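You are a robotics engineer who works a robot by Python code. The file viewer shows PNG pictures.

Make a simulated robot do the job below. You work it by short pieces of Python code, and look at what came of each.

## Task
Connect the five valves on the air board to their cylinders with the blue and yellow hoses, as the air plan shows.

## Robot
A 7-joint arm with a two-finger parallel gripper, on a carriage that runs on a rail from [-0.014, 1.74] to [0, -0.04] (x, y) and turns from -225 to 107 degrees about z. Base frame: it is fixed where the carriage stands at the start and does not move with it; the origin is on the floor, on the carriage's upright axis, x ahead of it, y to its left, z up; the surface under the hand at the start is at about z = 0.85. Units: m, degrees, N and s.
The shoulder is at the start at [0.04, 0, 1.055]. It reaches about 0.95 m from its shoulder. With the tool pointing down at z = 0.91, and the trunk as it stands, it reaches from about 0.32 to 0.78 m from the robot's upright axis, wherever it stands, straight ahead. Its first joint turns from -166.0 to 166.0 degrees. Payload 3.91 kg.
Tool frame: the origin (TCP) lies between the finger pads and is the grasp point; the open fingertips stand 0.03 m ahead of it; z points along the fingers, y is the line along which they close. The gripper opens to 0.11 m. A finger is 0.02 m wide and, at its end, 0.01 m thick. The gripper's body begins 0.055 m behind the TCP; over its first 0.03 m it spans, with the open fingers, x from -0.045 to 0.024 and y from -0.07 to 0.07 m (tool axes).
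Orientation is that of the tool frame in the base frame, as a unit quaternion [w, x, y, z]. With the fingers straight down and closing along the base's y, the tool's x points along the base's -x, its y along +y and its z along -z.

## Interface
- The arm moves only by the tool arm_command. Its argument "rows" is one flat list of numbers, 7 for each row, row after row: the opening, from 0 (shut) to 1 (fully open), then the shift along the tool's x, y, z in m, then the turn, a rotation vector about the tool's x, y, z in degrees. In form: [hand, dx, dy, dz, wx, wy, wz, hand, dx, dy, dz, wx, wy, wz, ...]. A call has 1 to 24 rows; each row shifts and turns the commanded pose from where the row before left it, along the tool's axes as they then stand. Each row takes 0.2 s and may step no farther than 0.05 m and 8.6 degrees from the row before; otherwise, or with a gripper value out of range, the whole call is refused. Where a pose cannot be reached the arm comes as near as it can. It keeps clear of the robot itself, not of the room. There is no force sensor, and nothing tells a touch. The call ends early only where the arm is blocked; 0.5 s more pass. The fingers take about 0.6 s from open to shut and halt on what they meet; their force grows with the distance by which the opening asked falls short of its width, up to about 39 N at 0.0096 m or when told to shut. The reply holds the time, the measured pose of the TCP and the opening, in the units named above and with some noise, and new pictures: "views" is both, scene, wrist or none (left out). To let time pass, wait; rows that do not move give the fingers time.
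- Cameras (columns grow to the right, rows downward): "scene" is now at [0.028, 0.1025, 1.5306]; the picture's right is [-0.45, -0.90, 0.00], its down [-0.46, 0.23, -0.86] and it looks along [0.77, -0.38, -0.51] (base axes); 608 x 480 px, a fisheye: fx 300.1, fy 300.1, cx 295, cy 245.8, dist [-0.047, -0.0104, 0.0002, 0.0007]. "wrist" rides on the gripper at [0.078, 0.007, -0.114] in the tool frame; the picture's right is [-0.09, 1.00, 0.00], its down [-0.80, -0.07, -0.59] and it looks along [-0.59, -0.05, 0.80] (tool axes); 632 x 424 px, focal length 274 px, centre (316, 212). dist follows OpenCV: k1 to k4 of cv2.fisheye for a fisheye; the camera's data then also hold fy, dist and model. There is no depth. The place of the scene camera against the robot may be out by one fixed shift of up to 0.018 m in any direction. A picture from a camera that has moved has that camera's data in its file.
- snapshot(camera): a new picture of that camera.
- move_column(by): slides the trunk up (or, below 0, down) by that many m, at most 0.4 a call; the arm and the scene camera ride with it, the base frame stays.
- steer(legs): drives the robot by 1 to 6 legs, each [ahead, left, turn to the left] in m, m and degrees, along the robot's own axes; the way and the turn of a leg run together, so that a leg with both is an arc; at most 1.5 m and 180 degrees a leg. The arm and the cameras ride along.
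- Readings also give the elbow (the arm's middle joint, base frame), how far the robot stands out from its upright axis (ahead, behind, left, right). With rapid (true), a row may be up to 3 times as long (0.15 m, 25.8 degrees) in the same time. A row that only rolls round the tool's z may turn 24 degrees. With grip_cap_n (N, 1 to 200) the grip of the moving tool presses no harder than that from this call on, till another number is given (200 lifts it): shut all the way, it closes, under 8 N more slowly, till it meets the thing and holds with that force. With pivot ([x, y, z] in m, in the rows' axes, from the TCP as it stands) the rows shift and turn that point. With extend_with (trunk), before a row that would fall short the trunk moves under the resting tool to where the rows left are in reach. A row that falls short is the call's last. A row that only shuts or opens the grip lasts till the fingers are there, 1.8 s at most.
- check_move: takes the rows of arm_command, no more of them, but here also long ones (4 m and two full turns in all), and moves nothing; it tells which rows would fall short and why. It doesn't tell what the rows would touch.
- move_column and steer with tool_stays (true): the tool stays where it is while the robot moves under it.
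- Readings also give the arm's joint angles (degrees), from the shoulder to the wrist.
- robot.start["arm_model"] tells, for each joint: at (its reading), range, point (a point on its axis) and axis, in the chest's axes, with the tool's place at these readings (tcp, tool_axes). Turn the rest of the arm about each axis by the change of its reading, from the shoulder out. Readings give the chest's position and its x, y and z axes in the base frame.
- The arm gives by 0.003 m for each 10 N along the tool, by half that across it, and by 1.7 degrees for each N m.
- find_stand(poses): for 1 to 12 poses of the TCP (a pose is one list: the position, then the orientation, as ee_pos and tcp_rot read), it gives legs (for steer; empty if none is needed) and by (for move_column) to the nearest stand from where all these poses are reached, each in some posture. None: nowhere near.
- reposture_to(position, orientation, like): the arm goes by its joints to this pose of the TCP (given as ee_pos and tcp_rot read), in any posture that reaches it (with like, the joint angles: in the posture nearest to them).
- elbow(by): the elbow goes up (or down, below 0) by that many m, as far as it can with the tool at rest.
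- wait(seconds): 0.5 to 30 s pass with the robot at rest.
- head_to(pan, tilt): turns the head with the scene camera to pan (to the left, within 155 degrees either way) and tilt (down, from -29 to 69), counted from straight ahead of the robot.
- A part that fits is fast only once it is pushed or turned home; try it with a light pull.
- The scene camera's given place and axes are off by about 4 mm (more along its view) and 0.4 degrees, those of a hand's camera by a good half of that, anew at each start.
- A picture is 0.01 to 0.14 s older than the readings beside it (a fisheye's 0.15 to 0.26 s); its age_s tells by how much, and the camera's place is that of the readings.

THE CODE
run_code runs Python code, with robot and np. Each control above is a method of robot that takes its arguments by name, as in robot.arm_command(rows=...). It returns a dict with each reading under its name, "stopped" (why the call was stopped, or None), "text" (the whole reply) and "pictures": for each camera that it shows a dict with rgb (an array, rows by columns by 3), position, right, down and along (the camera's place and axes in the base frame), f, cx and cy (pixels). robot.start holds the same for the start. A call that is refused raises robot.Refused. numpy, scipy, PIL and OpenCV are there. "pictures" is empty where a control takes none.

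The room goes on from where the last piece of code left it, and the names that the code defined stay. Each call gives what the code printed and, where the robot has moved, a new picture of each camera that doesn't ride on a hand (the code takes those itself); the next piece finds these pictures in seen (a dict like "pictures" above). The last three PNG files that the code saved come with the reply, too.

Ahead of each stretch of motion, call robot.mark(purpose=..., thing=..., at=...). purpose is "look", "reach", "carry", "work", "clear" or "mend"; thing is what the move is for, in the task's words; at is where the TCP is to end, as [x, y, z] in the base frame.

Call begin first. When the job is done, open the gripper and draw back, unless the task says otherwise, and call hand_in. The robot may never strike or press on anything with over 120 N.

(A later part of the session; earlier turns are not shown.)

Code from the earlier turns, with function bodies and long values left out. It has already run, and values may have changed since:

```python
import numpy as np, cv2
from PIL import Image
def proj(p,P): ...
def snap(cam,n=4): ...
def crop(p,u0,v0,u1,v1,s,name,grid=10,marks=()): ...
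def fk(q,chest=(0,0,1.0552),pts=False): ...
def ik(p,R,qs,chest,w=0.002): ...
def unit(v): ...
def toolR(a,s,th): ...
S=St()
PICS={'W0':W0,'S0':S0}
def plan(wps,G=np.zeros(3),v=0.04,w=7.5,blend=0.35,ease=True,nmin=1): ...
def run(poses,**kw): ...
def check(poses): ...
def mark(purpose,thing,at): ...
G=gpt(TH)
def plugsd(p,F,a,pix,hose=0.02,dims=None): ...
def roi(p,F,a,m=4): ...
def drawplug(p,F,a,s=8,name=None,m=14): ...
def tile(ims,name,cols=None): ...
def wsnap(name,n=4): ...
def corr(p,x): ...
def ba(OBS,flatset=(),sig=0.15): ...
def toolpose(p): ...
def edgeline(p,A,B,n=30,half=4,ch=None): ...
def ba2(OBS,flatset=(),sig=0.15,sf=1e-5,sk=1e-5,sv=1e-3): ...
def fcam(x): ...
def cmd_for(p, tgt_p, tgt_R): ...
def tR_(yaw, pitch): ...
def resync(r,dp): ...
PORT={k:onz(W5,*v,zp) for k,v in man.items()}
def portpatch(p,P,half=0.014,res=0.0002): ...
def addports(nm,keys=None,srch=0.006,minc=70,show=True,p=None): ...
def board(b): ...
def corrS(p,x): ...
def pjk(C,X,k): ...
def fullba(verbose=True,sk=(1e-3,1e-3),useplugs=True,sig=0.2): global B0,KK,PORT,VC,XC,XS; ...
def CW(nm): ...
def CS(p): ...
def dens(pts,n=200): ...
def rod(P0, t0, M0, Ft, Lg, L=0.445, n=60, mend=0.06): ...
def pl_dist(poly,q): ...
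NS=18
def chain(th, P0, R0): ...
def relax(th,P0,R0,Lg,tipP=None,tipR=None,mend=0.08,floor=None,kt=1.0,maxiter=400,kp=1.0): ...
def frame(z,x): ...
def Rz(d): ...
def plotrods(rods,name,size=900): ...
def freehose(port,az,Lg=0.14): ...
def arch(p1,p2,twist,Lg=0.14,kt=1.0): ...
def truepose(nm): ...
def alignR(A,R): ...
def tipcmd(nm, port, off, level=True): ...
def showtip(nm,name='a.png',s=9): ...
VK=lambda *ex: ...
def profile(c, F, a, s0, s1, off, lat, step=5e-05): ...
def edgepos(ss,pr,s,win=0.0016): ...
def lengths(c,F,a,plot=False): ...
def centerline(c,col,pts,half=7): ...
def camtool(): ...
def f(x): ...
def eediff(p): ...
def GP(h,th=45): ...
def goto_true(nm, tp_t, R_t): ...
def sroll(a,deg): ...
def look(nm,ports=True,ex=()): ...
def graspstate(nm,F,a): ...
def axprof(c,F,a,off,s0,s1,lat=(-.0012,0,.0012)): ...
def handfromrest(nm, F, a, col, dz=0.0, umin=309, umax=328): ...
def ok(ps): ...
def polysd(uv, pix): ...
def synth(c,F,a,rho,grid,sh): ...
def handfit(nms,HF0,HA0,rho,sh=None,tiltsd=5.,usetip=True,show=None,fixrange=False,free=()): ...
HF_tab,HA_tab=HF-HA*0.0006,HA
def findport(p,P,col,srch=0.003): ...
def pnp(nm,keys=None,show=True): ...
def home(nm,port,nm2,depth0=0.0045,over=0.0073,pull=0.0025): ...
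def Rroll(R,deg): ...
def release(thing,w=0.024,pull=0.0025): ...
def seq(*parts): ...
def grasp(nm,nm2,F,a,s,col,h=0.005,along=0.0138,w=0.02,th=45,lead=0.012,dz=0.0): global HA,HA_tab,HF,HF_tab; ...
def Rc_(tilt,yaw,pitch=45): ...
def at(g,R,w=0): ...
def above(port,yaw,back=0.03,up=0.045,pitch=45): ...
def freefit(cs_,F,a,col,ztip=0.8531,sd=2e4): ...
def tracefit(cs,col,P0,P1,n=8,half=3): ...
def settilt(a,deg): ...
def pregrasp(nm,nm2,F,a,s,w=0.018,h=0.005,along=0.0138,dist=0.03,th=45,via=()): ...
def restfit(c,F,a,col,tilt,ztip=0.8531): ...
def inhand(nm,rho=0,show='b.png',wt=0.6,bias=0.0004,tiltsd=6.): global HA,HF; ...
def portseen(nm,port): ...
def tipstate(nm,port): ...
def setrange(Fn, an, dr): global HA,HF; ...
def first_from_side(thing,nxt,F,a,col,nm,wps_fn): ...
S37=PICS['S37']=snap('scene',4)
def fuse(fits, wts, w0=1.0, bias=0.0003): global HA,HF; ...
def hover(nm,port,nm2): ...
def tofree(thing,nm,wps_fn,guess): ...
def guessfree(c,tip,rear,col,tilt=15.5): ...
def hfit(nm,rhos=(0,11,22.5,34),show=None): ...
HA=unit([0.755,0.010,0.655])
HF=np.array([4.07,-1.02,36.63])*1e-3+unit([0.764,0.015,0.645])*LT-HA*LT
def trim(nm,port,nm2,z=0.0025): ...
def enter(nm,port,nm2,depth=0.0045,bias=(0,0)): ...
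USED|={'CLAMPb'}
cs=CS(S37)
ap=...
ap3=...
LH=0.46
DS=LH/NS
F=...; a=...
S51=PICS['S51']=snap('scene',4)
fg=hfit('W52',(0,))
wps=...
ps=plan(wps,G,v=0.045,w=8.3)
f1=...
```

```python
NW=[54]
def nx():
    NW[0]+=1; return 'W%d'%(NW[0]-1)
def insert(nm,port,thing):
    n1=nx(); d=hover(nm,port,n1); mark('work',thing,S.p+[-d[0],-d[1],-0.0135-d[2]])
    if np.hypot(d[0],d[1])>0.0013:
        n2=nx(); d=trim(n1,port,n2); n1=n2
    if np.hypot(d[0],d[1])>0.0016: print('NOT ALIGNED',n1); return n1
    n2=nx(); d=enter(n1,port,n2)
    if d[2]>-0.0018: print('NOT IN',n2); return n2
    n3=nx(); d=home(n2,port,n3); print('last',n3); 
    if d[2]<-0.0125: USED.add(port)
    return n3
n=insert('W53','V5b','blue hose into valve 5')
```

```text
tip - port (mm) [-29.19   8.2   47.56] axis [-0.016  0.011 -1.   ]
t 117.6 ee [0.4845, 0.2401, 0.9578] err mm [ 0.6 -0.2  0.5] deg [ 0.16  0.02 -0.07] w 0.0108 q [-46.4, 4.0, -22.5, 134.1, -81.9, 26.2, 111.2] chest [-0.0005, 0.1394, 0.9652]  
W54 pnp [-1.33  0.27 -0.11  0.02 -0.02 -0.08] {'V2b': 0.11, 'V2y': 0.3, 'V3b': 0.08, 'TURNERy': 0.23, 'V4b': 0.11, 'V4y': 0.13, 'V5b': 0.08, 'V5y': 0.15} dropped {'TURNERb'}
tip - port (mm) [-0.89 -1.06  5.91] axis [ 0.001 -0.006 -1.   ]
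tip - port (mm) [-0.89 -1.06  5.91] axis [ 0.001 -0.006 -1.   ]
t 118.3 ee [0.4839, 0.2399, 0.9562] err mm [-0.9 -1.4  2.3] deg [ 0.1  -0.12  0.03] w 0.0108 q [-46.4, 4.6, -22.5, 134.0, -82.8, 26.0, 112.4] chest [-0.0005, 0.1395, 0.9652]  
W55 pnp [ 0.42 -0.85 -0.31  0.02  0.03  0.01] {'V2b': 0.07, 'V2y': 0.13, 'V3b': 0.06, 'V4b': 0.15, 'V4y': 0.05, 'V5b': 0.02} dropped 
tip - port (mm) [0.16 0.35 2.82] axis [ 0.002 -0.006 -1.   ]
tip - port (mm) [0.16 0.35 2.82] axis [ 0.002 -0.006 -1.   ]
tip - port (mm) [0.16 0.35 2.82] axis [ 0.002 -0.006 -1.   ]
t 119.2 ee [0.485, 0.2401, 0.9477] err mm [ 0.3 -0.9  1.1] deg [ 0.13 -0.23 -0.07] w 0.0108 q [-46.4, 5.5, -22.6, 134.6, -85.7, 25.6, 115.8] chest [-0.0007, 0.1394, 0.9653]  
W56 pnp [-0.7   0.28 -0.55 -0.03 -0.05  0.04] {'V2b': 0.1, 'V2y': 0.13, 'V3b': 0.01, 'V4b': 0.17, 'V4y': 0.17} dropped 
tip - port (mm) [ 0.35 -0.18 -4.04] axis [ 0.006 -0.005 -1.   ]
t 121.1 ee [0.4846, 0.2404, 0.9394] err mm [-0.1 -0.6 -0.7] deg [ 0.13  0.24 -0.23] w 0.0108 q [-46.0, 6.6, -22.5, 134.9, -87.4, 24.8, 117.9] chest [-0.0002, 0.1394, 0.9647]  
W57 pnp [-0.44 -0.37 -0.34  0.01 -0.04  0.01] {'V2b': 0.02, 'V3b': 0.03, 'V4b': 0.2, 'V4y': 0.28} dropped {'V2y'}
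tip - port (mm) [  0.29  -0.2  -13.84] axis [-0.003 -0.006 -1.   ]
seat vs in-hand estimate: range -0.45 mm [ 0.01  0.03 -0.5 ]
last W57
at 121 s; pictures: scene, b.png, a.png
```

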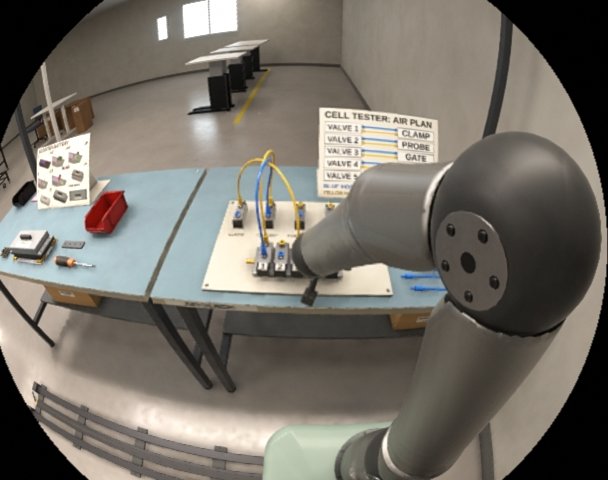

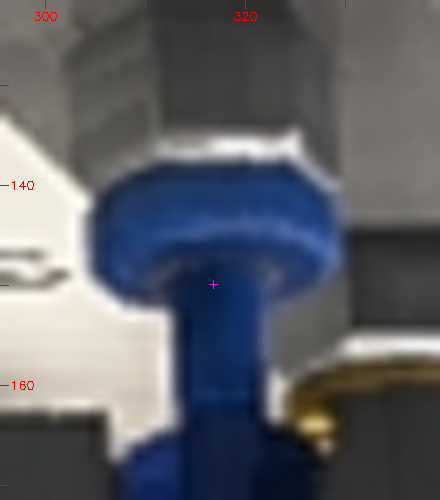

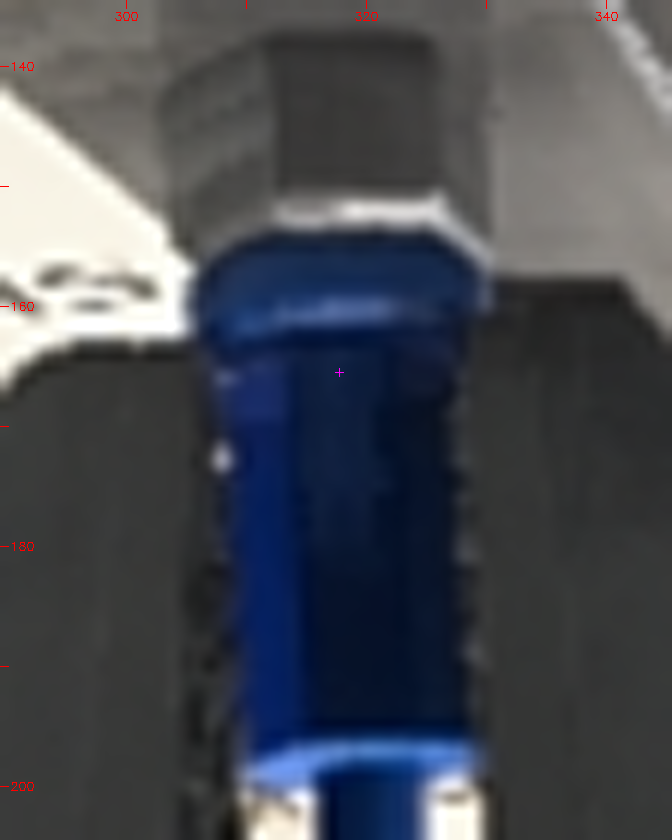

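```python
c=tofree('blue hose',nx(),lambda p0,R0:[(p0+[-0.04,0.008,0.03],R0,0.026),(np.array([0.44,0.17,1.085]),tR_(15,28),0.028),(np.array([0.50,0.03,1.09]),tR_(58,3),0.028),(np.array([0.56,-0.08,1.0]),tR_(94,-22),0.028)],[0.57,-0.12,0.885]); print(NW)
```

```text
20
t 121.7 ee [0.4845, 0.2404, 0.9396] err mm [-0.2 -0.6  2. ] deg [ 0.2  -0.03 -0.19] w 0.0236 q [-46.0, 6.7, -22.5, 135.1, -89.0, 24.9, 119.7] chest [-0.0006, 0.1394, 0.9652]  
t 125.8 ee [0.5599, -0.0823, 0.9992] err mm [-0.1 -2.3 -0.8] deg [ 0.14  0.11 -0.06] w 0.0274 q [-118.7, -44.5, -106.0, 89.1, -64.7, 84.8, -74.5] chest [-0.0005, 0.1394, 0.9651]  
[59]
at 126 s; pictures: scene, w.png, a.png
```

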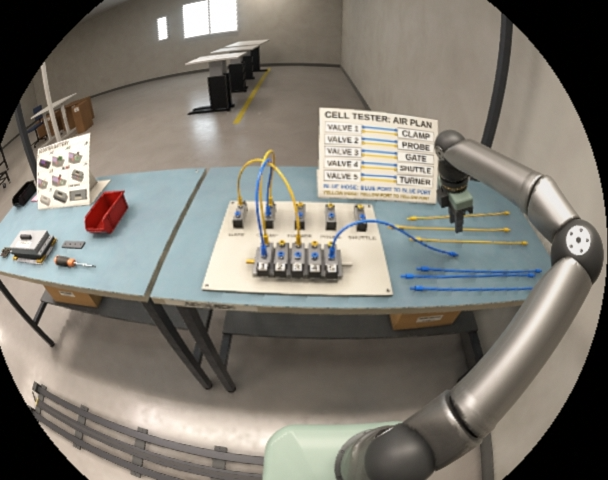

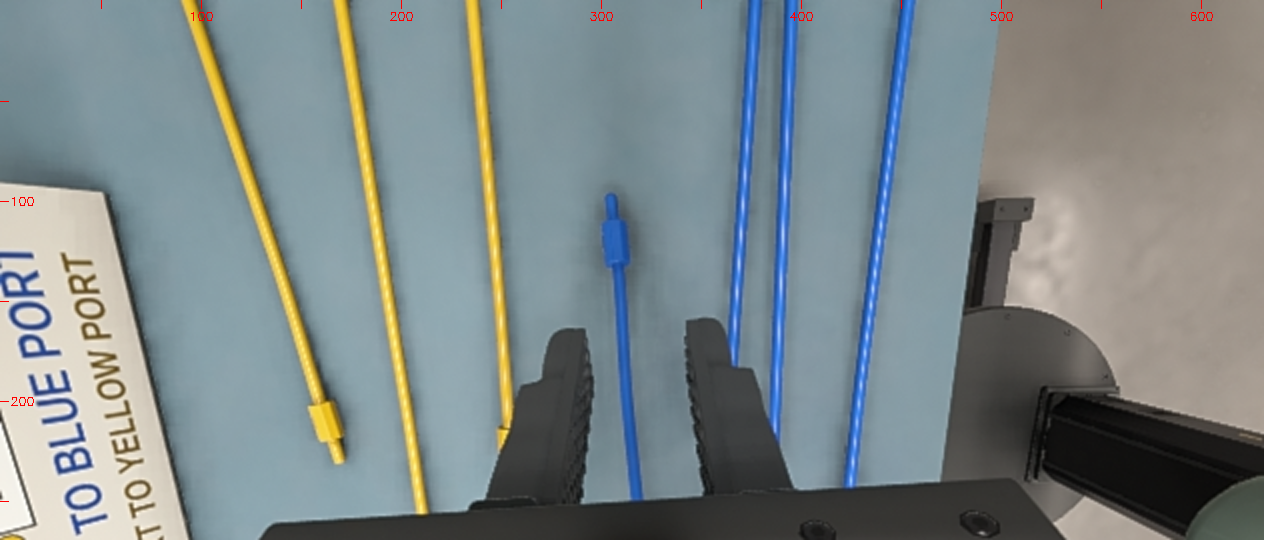

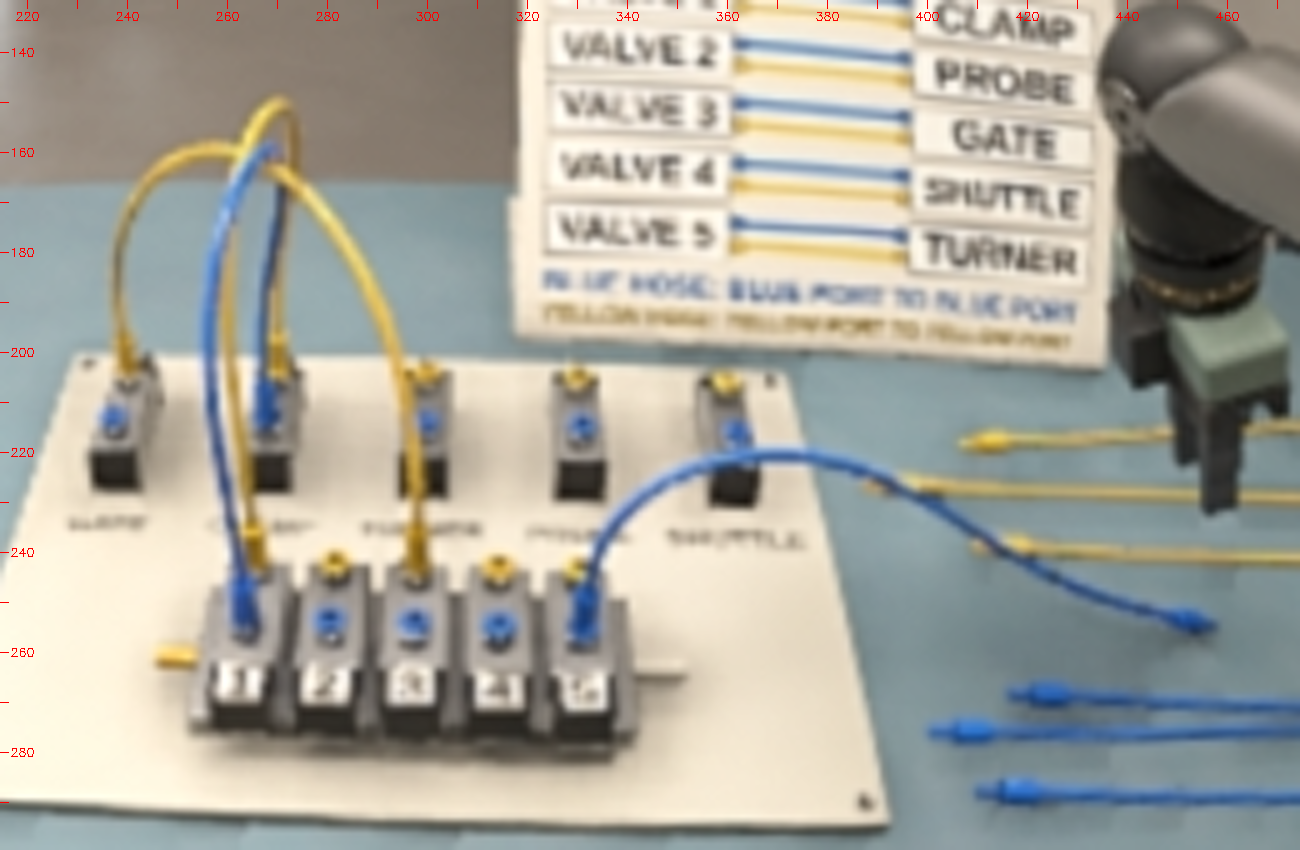

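```python
print(S.last['elbow'],S.last['stands out'])
F,a=guessfree(c,(305,97.5),(309,132),'b',14); s_=sroll(a,0)
R=toolR(a,s_,45); tgt=F-a*0.0138-R@GP(0.0055)
HFx,HAx=HF,HA
wps=[(tgt,R,0.02),(tgt+s_*0.03,R,0),at((.585,-.06,.97),tR_(93,-10)),at((.62,.07,1.04),tR_(92,20)),at((.66,.20,1.03),tR_(92,40)),above('TURNERb',92),(PORT['TURNERb']-tR_(92,45)@HF,tR_(92,45),0)]
ps=plan(wps,G,v=0.045,w=8.3); check(ps)
q=np.array(S.last['joint angles']); ch=S.last['chest position']
for p_,R_,w_ in ps[::2]:
    q,e=ik(p_,R_,q,ch,w=0.02); print(q.round(0),round(e,1),fk(q,ch,True)[1][3].round(2))
```

```text
[0.2027, -0.0791, 1.2288] [0.617, 0.209, 1.811, 0.391]
[ 0.5755 -0.1407  0.8565] [ 0.103 -0.965 -0.242] {'rms': 0.065, 'grow': array([-0.5])}
17 every row is in reach
[-119.  -46. -108.   91.  -67.   83.  -73.] 0.0 [ 0.21 -0.09  1.22]
[-122.  -51. -115.   95.  -80.   77.  -67.] 0.0 [ 0.23 -0.1   1.19]
[-121.  -50. -107.   87.  -67.   83.  -74.] 0.0 [ 0.22 -0.1   1.2 ]
[-123.  -52. -101.   76.  -54.   91.  -77.] 0.0 [ 0.24 -0.1   1.19]
[-128.  -56.  -96.   67.  -44.   95.  -75.] 0.0 [ 0.27 -0.09  1.17]
[-134.  -61.  -92.   62.  -36.   92.  -70.] 0.0 [ 0.3  -0.07  1.15]
[-140.  -66.  -90.   63.  -32.   84.  -66.] 0.0 [ 0.33 -0.06  1.12]
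[-144.  -71.  -92.   68.  -32.   74.  -64.] 0.0 [ 0.35 -0.04  1.09]
[-146.  -73.  -98.   72.  -31.   65.  -65.] 0.0 [ 0.36 -0.04  1.07]
at 126 s; pictures: scene
```

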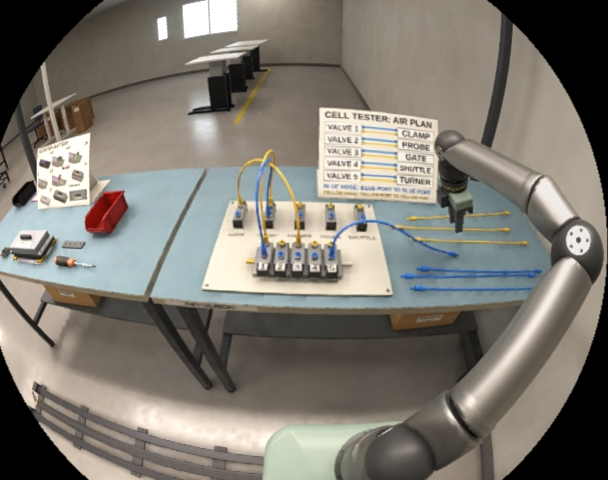

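```python
def secondgrasp(nm,F,a,col,tilt=14,roll=0,h=0.0055,w=0.02):
    global s_,fg
    s_=sroll(a,roll); n1=nx(); c=pregrasp(nm,n1,F,a,s_,w=w+0.001)
    F,a=restfit(c,F,a,col,tilt); s_=sroll(a,roll); n2=nx()
    grasp(n1,n2,F,a,s_,col,w=w,h=h); fg=hfit(n2,(11,)); return n2
n=secondgrasp('W58',F,a,'b'); print(S.last['elbow'])
```

```text
t 127.2 ee [0.5736, -0.1177, 0.9144] err mm [ 0.  -1.2 -2. ] deg [ 0.17 -0.05  0.08] w 0.0214 q [-122.0, -49.5, -114.9, 94.3, -79.0, 77.8, -68.2] chest [-0.0006, 0.1394, 0.9651]  
[ 0.5758 -0.1397  0.8565] [ 0.103 -0.965 -0.242] {'rms': 0.067, 'grow': array([-0.65])}
t 128.9 ee [0.5717, -0.1176, 0.8865] err mm [-1.4 -0.1  0.6] deg [0.08 0.05 0.02] w 0.011 q [-122.5, -51.5, -116.6, 95.9, -81.4, 76.1, -65.6] chest [-0.0006, 0.1394, 0.9651]  
h 3.9  along 14.8  lateral -3.8  axis [0.706 0.002 0.708] corner z 0.8563
in hand [ 4.29 -1.13 37.24] [ 0.706 -0.02   0.708] {'rms': 0.363, 'grow': array([-2.24])}
rho 11 [0.53] ['W60'] x [ 2.64  0.02 -0.2   1.86  0.92] rms 0.53 tip range +2.19 F [ 3.13 -1.42 39.6 ] [ 0.728 -0.005  0.686]
[0.2325, -0.1035, 1.1899]
at 129 s; pictures: scene, a.png
```

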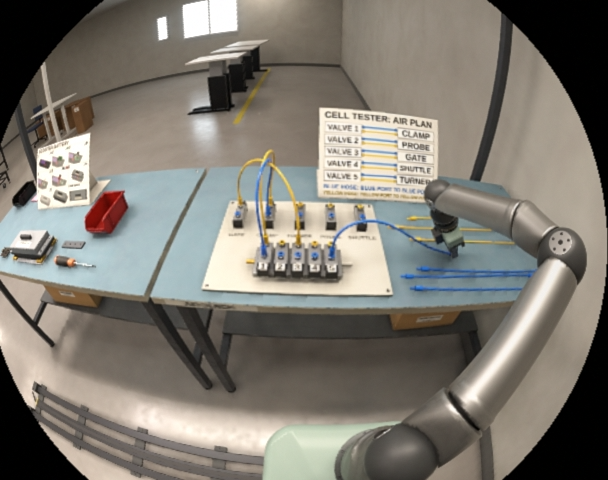

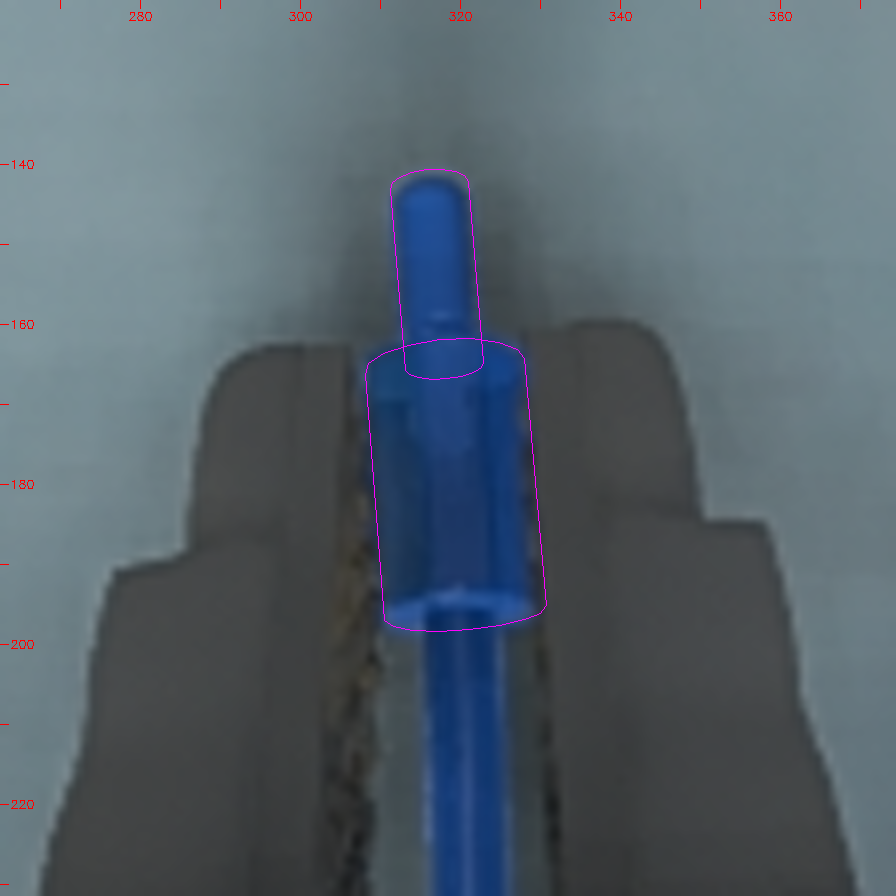

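```python
def carry(wps,port,yaw,thing,bias=0.0,gb=0.0014,wts=(1,1)):
    global f1
    ps=plan(wps+[above(port,yaw)],G,v=0.045,w=8.3); print(len(ps))
    if not ok(ps+[(PORT[port]-[0,0,0.007]-tR_(yaw,45)@HF,tR_(yaw,45),0)]): raise RuntimeError('reach')
    mark('carry',thing,PORT[port]-tR_(yaw,45)@HF); run(ps); n=nx(); c=look(n); f1=hfit(n,(11,))
    w=unit(fg[0]-camtool()['position']); fuse([(fg[0]-w*gb,fg[1]),f1[:2]],wts,bias=bias); tipstate(n,port)
    crop(c,0,0,632,270,2,'w.png',grid=50); crop(c,298,132,338,208,8,'a.png'); print(n,'elbow',S.last['elbow']); return n
n=carry([(S.p+s_*0.03,S.R,0),at((.585,-.06,.97),tR_(95,-10)),at((.62,.07,1.04),tR_(94,20)),at((.66,.20,1.03),tR_(94,40))],'TURNERb',94,'blue hose to the TURNER cylinder')
```

```text
13
t 132.0 ee [0.6735, 0.261, 0.9942] err mm [2.5 0.  2.1] deg [-0.    0.21 -0.05] w 0.011 q [-145.7, -70.8, -92.7, 64.0, -30.6, 76.4, -66.6] chest [-0.0016, 0.1401, 0.9673]  
W61 pnp [ 0.61 -1.11 -0.26  0.07 -0.03  0.16] {'V2b': 0.03, 'V2y': 0.25, 'V3b': 0.11, 'TURNERb': 0.25, 'TURNERy': 0.21, 'V4b': 0.2, 'V4y': 0.29} dropped 
rho 11 [2.78] ['W61'] x [-0.8   0.05 -0.16 -0.29  0.94] rms 2.78 tip range -0.73 F [ 4.69 -1.25 36.54] [ 0.702 -0.004  0.712]
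fused [ 4.23 -1.31 37.43] [ 0.715 -0.004  0.699] dr 0.03
tip - port (mm) [  1.84 -30.27  47.9 ] axis [-0.002 -0.009 -1.   ]
W61 elbow [0.3618, -0.0326, 1.0889]
at 132 s; pictures: scene, w.png, a.png
```

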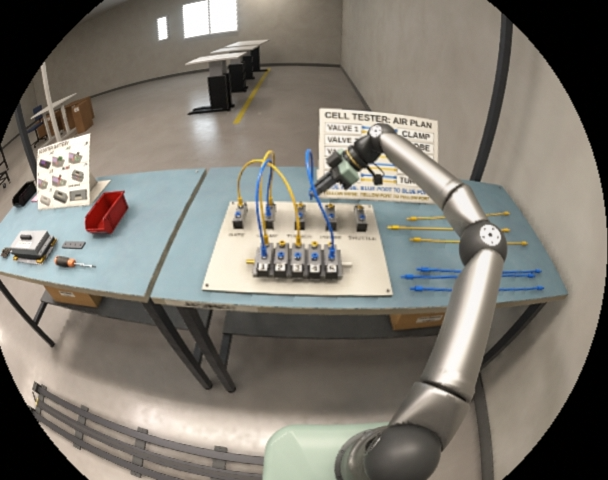

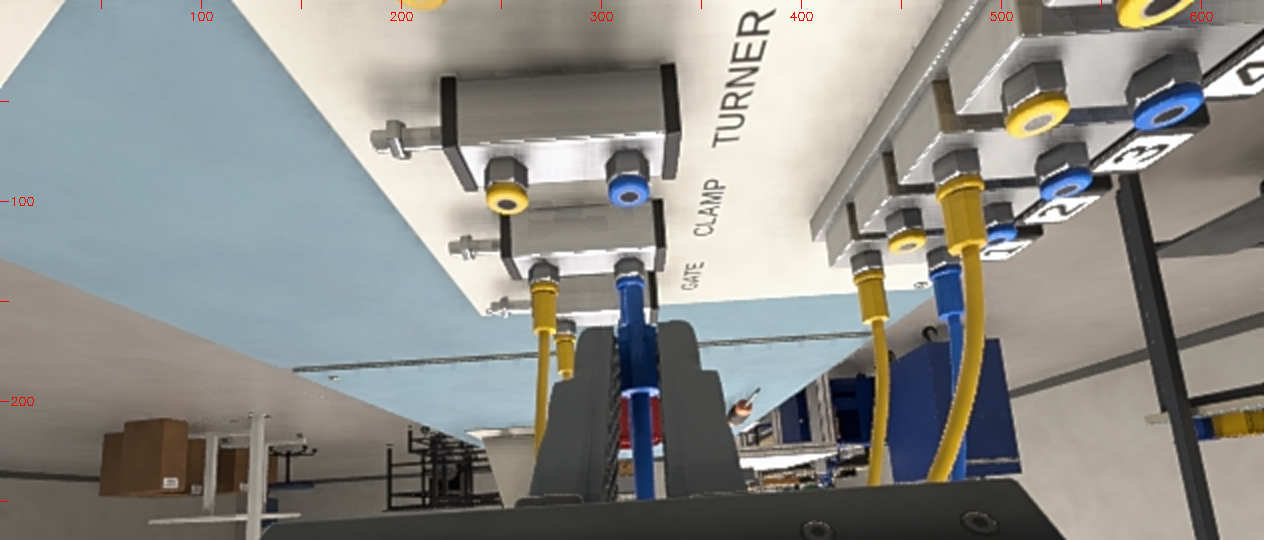

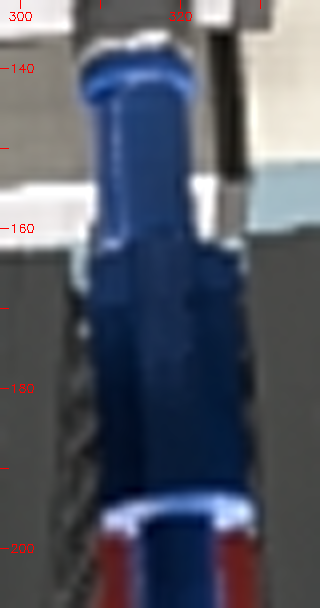

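```python
def insert(nm,port,thing,refit=None):
    n1=nx(); d=hover(nm,port,n1)
    if refit:
        f2=hfit(n1,(11,)); refit(f2); d,_=tipstate(n1,port)
    mark('work',thing,S.p+[-d[0],-d[1],-0.0135-d[2]])
    if np.hypot(d[0],d[1])>0.0013:
        n2=nx(); d=trim(n1,port,n2); n1=n2
    if np.hypot(d[0],d[1])>0.0016: print('NOT ALIGNED',n1); return n1
    n2=nx(); d=enter(n1,port,n2)
    if d[2]>-0.0018: print('NOT IN',n2); return n2
    n3=nx(); d=home(n2,port,n3); print('last',n3,'tab->true %.2f'%((np.linalg.norm(seat(n3,port)-camtool()['position'])-np.linalg.norm(HF_tab-camtool()['position']))*1e3))
    if d[2]<-0.0125: USED.add(port)
    return n3
def seat(nm,port):
    tp,tR=truepose(nm); return tR.T@(PORT[port]+[0,0,0.0011]-tp)
def shifted(f,dr): return (f[0]+unit(f[0]-camtool()['position'])*dr,f[1])
n=insert(n,'TURNERb','blue hose into the TURNER cylinder',refit=lambda f2:fuse([shifted(fg,-0.0014),shifted(f2,0.0006)],[1,1],bias=0))
```

```text
tip - port (mm) [  1.84 -30.27  47.9 ] axis [-0.002 -0.009 -1.   ]
t 133.4 ee [0.6694, 0.2901, 0.9512] err mm [ 0.3 -0.8  1.7] deg [ 0.03 -0.21  0.06] w 0.011 q [-146.3, -73.6, -94.3, 68.9, -32.5, 69.8, -66.2] chest [-0.0014, 0.1401, 0.9673]  
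W62 pnp [ 0.34 -1.07 -0.98  0.03  0.02  0.02] {'TURNERb': 0.06, 'TURNERy': 0.11, 'PROBEb': 0.03, 'PROBEy': 0.1} dropped {'V2y', 'V4y', 'V3b'}
tip - port (mm) [-0.78 -1.34  4.86] axis [ 0.011  0.001 -1.   ]
rho 11 [3.01] ['W62'] x [-0.57  0.02 -0.14 -0.19  0.69] rms 3.01 tip range -0.52 F [ 4.56 -1.24 36.74] [ 0.703 -0.009  0.711]
fused [ 4.08 -1.31 37.68] [ 0.716 -0.007  0.698] dr 0.30
tip - port (mm) [-0.77 -1.07  4.79] axis [ 0.013  0.    -1.   ]
tip - port (mm) [-0.77 -1.07  4.79] axis [ 0.013  0.    -1.   ]
t 133.9 ee [0.6698, 0.2908, 0.9494] err mm [-0.  -1.2  2.2] deg [ 0.06 -0.24  0.13] w 0.011 q [-146.2, -73.7, -94.4, 69.0, -32.6, 69.7, -66.3] chest [-0.0014, 0.1401, 0.9673]  
W63 pnp [ 0.48 -0.58 -0.56  0.    0.01  0.01] {'TURNERb': 0.08, 'TURNERy': 0.07, 'PROBEb': 0.09, 'PROBEy': 0.04} dropped {'V2y', 'V4y', 'V3b'}
tip - port (mm) [-0.75 -1.06  2.65] axis [ 0.011  0.    -1.   ]
tip - port (mm) [-0.75 -1.06  2.65] axis [ 0.011  0.    -1.   ]
tip - port (mm) [-0.75 -1.06  2.65] axis [ 0.011  0.    -1.   ]
t 134.9 ee [0.6696, 0.2907, 0.9424] err mm [-1.  -2.3  2.4] deg [ 0.32 -0.27  0.03] w 0.011 q [-146.3, -74.3, -94.6, 69.2, -32.8, 69.1, -66.5] chest [-0.0016, 0.1401, 0.9674]  
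W64 pnp [ 0.15  0.05 -0.1  -0.08 -0.01  0.16] {'V2y': 0.23, 'V3b': 0.11, 'TURNERy': 0.28, 'PROBEb': 0.48, 'PROBEy': 0.07} dropped {'V4y'}
tip - port (mm) [ 0.11  0.3  -3.18] axis [ 0.01   0.005 -1.   ]
t 136.8 ee [0.672, 0.2913, 0.9328] err mm [ 1.4 -1.7 -0.7] deg [ 0.06 -0.33 -0.08] w 0.0109 q [-146.3, -73.2, -97.7, 70.1, -30.3, 67.1, -68.3] chest [-0.0014, 0.1396, 0.9682]  
W65 pnp [ 1.05 -0.4   0.43 -0.01  0.03  0.01] {'TURNERy': 0.06, 'PROBEb': 0.07, 'PROBEy': 0.16} dropped {'V4y'}
tip - port (mm) [  0.17   0.38 -13.72] axis [ 0.014 -0.001 -1.   ]
seat vs in-hand estimate: range -0.44 mm [ 0.11 -0.01 -0.43]
last W65 tab->true 0.05
at 137 s; pictures: scene, b.png, a.png
```

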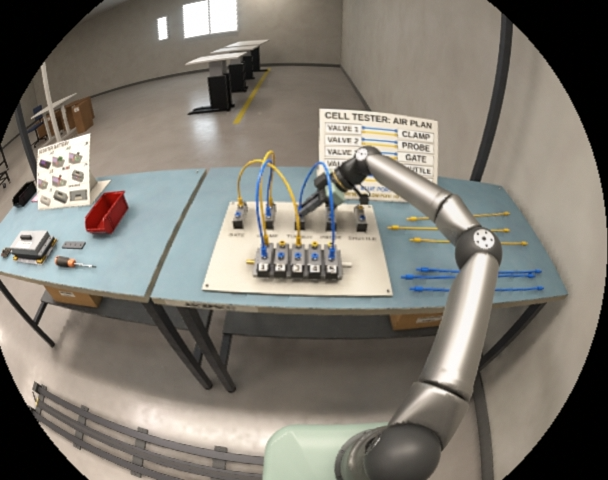

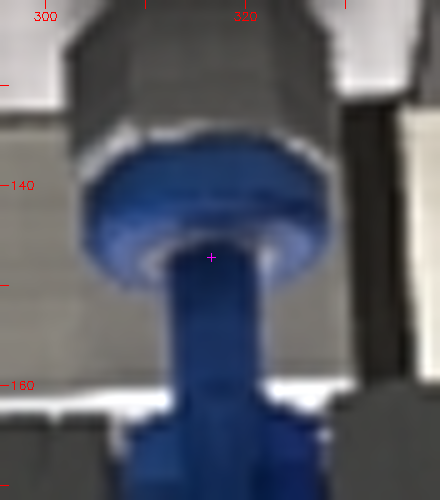

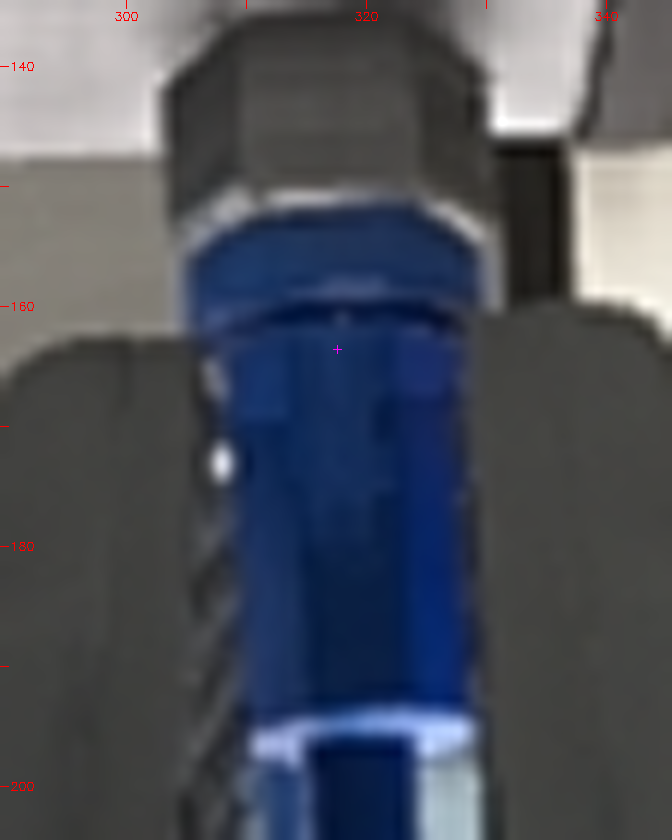

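```python
def dry(wps,G_=None):
    ps=plan(wps,G,v=0.045,w=8.3); n=len(ps); r=check(ps); q=np.array(S.last['joint angles']); ch=S.last['chest position']
    for i,(p_,R_,w_) in enumerate(ps):
        q,e=ik(p_,R_,q,ch,w=0.02)
        if i%4==3 or i==n-1: print(i,p_.round(2),q.round(0),round(e,1),fk(q,ch,True)[1][3].round(2))
F=np.array([.6308,-.020,.8563]); a=unit([-.017,1,0]); R=toolR(a,(0,0,1),45); tgt=F-a*0.0138-R@GP(0.005); p0,R0=S.p.copy(),S.R.copy()
w1=[(p0+[0.004,-0.05,0.025],Rroll(R0,0),0.026),(np.array([.69,.14,1.0]),Rroll(R0,35),0.026),(np.array([.655,.02,.99]),Rroll(R,-65),0.024),(tgt+[0,-.01,.033],R,0.02),(tgt,R,0.02)]
w2=[(tgt+[0,0,0.03],R,0),at((.635,.04,.98),Rc_(58,-70)),at((.615,.14,1.05),Rc_(25,-20)),at((.56,.19,1.03),Rc_(6,30)),above('V5y',50),(PORT['V5y']-tR_(50,45)@HF,tR_(50,45),0)]
dry(w1+w2)
```

```text
24 every row is in reach
3 [0.68 0.18 0.98] [-142.  -70.  -99.   59.  -24.   81.  -56.] 0.0 [ 0.34 -0.05  1.09]
7 [0.68 0.11 1.  ] [-139.  -67. -104.   54.  -18.   87.  -30.] 0.0 [ 0.33 -0.06  1.11]
11 [0.67 0.07 0.99] [-135.  -65. -108.   55.  -14.   88.   -3.] 0.0 [ 0.31 -0.08  1.12]
15 [0.65 0.02 0.98] [-132.  -64. -114.   55.  -10.   89.   24.] 0.0 [ 0.3  -0.1   1.12]
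19 [ 0.64 -0.02  0.95] [-130.  -64. -119.   55.   -8.   89.   50.] 0.0 [ 0.29 -0.11  1.12]
23 [ 0.63 -0.05  0.89] [-129.  -67. -126.   56.   -5.   86.   74.] 0.0 [ 0.29 -0.12  1.1 ]
27 [0.63 0.02 0.98] [-127.  -46. -121.   78.  -16.   67.   78.] 0.0 [ 0.24 -0.07  1.22]
31 [0.61 0.08 1.03] [-124.  -30. -115.   95.  -26.   48.   71.] 0.0 [ 0.18 -0.01  1.29]
35 [0.59 0.13 1.06] [-113.  -21. -103.  109.  -33.   29.   56.] 0.0 [0.13 0.02 1.32]
39 [0.56 0.16 1.05] [-100.  -31.  -86.  118.  -44.   22.   33.] 0.0 [ 0.11 -0.04  1.3 ]
43 [0.52 0.19 1.02] [-101.  -50.  -79.  122.  -51.   31.    4.] 0.0 [ 0.13 -0.14  1.22]
46 [0.53 0.22 0.94] [-111.  -55.  -91.  124.  -59.   26.   -1.] 0.0 [ 0.19 -0.14  1.19]
at 137 s; pictures: scene
```

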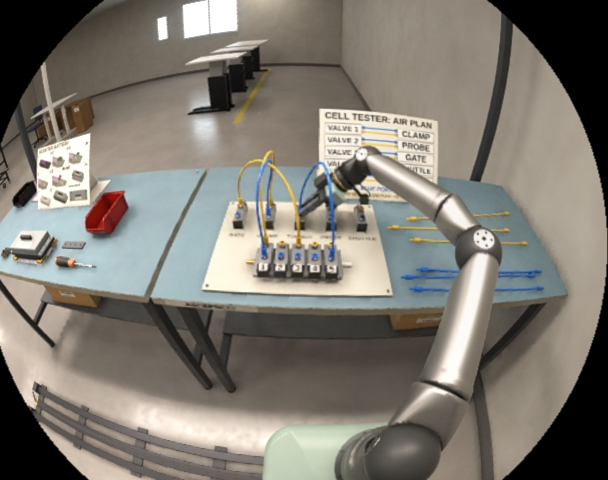

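```python
n0=nx()
F,a=first_from_side('blue hose','next yellow hose',F,a,'y',n0,
  lambda p0,R0,R:[(p0+[0.004,-0.05,0.022],R0,0.026),(np.array([.69,.14,1.0]),Rroll(R0,32),0.026),(np.array([.655,.02,.99]),Rroll(R,-65),0.024)])
PICS['S'+n0[1:]]=snap('scene',4); crop(PICS['S'+n0[1:]],215,130,400,280,6,'a.png'); print(n0)
```

```text
26
t 137.5 ee [0.6699, 0.2909, 0.9332] err mm [-0.7 -2.1  2.2] deg [-0.21  0.13 -0.15] w 0.0237 q [-146.4, -73.2, -97.8, 69.9, -30.1, 67.5, -68.1] chest [-0.0018, 0.1395, 0.9684]  
t 142.8 ee [0.6305, -0.0592, 0.9119] err mm [-1.5 -0.9  0.4] deg [ 0.26  0.17 -0.11] w 0.0214 q [-128.8, -65.8, -126.3, 54.1, -4.3, 89.2, 74.8] chest [-0.0017, 0.1396, 0.9682]  
[ 0.6308 -0.0204  0.8563] [-0.017  1.    -0.   ] {'rms': 0.081, 'grow': array([0.24])}
W66
at 143 s; pictures: scene, w.png, a.png
```

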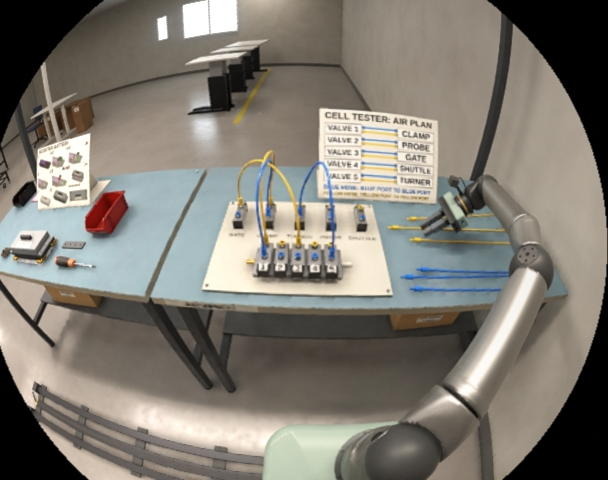

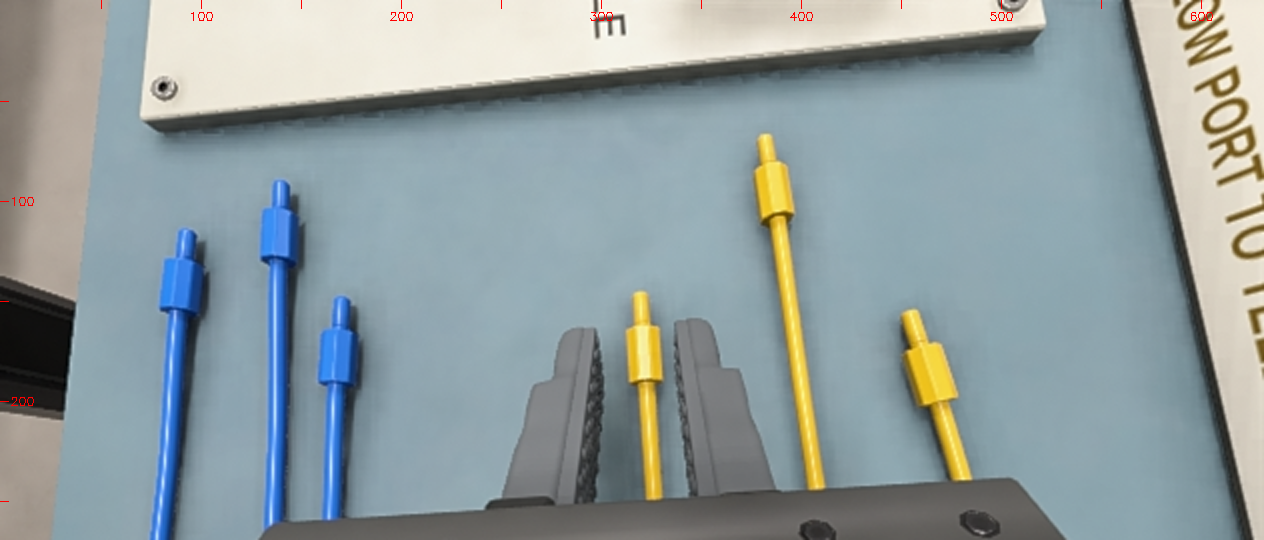

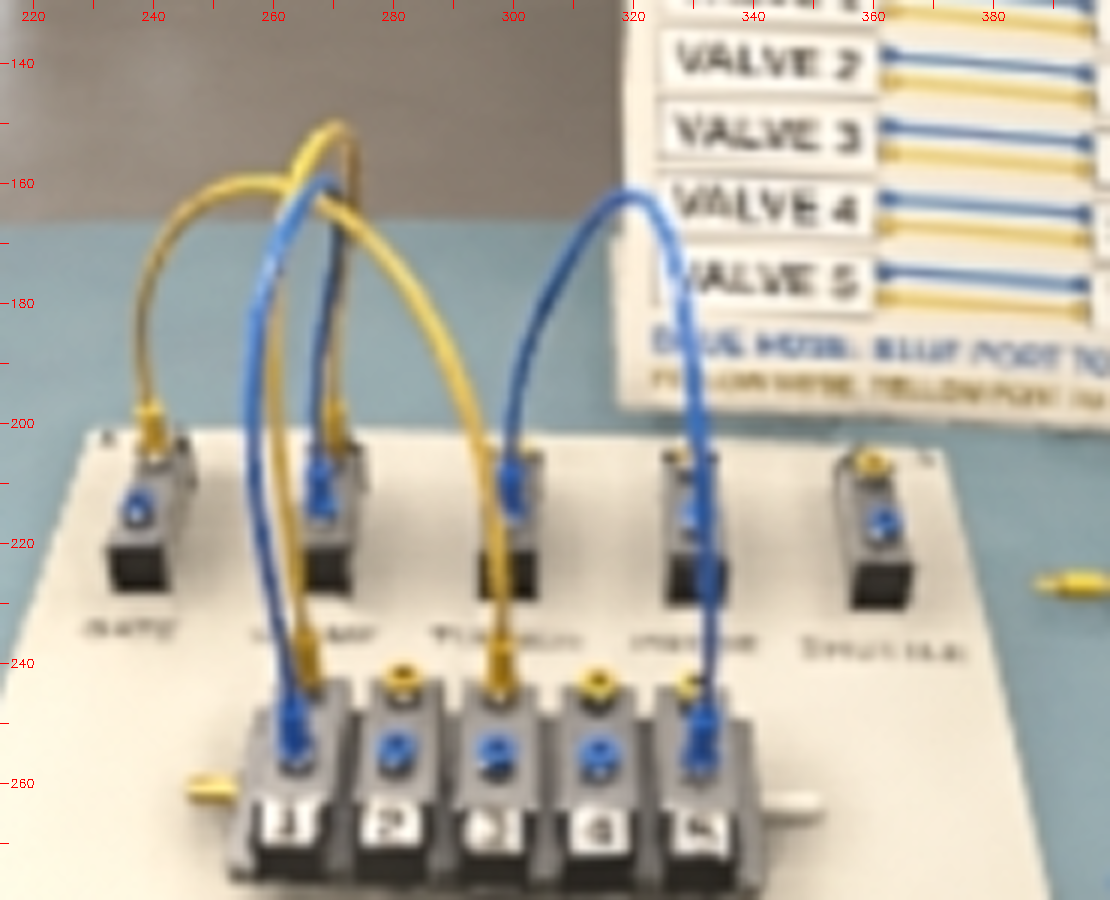

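```python
def firstgrasp(nm,F,a,col):
    global fg
    n=nx(); grasp(nm,n,F,a,(0,0,1),col); assert 0.0095<S.last['width']<0.0135; fg=hfit(n,(0,)); return n
firstgrasp(n0,F,a,'y'); Image.open('a.png').save('b.png')
n=carry([(S.p+[0,0,0.03],S.R,0),at((.605,.03,.98),Rc_(58,-65)),at((.575,.11,1.04),Rc_(25,-10)),at((.55,.16,1.02),Rc_(6,42))],'V5y',60,'yellow hose to valve 5',bias=-0.0004,gb=0.0)
```

```text
t 144.4 ee [0.6321, -0.0484, 0.8776] err mm [ 0.  -2.3 -0.4] deg [ 0.26 -0.27  0.02] w 0.0106 q [-128.4, -67.4, -126.3, 57.9, -5.4, 84.7, 73.5] chest [-0.0018, 0.1395, 0.9682]  
h 5.9  along 14.8  lateral -1.1  axis [0.706 0.005 0.708] corner z 0.8504
in hand [ 4.42 -1.18 34.65] [0.706 0.002 0.708] {'rms': 0.101, 'grow': array([0.09])}
rho 0 [1.21] ['W67'] x [ 0.5  -0.02 -0.08  2.31 -0.12] rms 1.21 tip range -0.05 F [ 4.18 -1.27 35.09] [ 0.734 -0.     0.679]
23
t 149.5 ee [0.517, 0.1887, 0.9998] err mm [-1.2 -0.8  0.7] deg [ 0.11 -0.09 -0.27] w 0.0106 q [-106.0, -61.1, -79.5, 117.2, -43.7, 42.4, -22.7] chest [-0.0008, 0.1389, 0.9648]  
W68 pnp [ 0.66  0.52 -0.51  0.01 -0.04  0.2 ] {'V2b': 0.05, 'V3b': 0.05, 'V4b': 0.19, 'PROBEb': 0.29, 'V4y': 0.38, 'PROBEy': 0.08, 'SHUTTLEb': 0.07, 'SHUTTLEy': 0.1} dropped {'V5y'}
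rho 11 [2.49] ['W68'] x [-1.56  0.21  0.03  1.89 -0.83] rms 2.49 tip range -2.02 F [ 5.32 -1.1  33.35] [ 0.729 -0.012  0.684]
fused [ 4.77 -1.18 34.16] [ 0.732 -0.006  0.681] dr -1.08
tip - port (mm) [-17.78 -27.16  47.81] axis [-0.013 -0.027 -1.   ]
W68 elbow [0.1676, -0.1661, 1.1549]
at 150 s; pictures: scene, b.png, w.png, a.png
```

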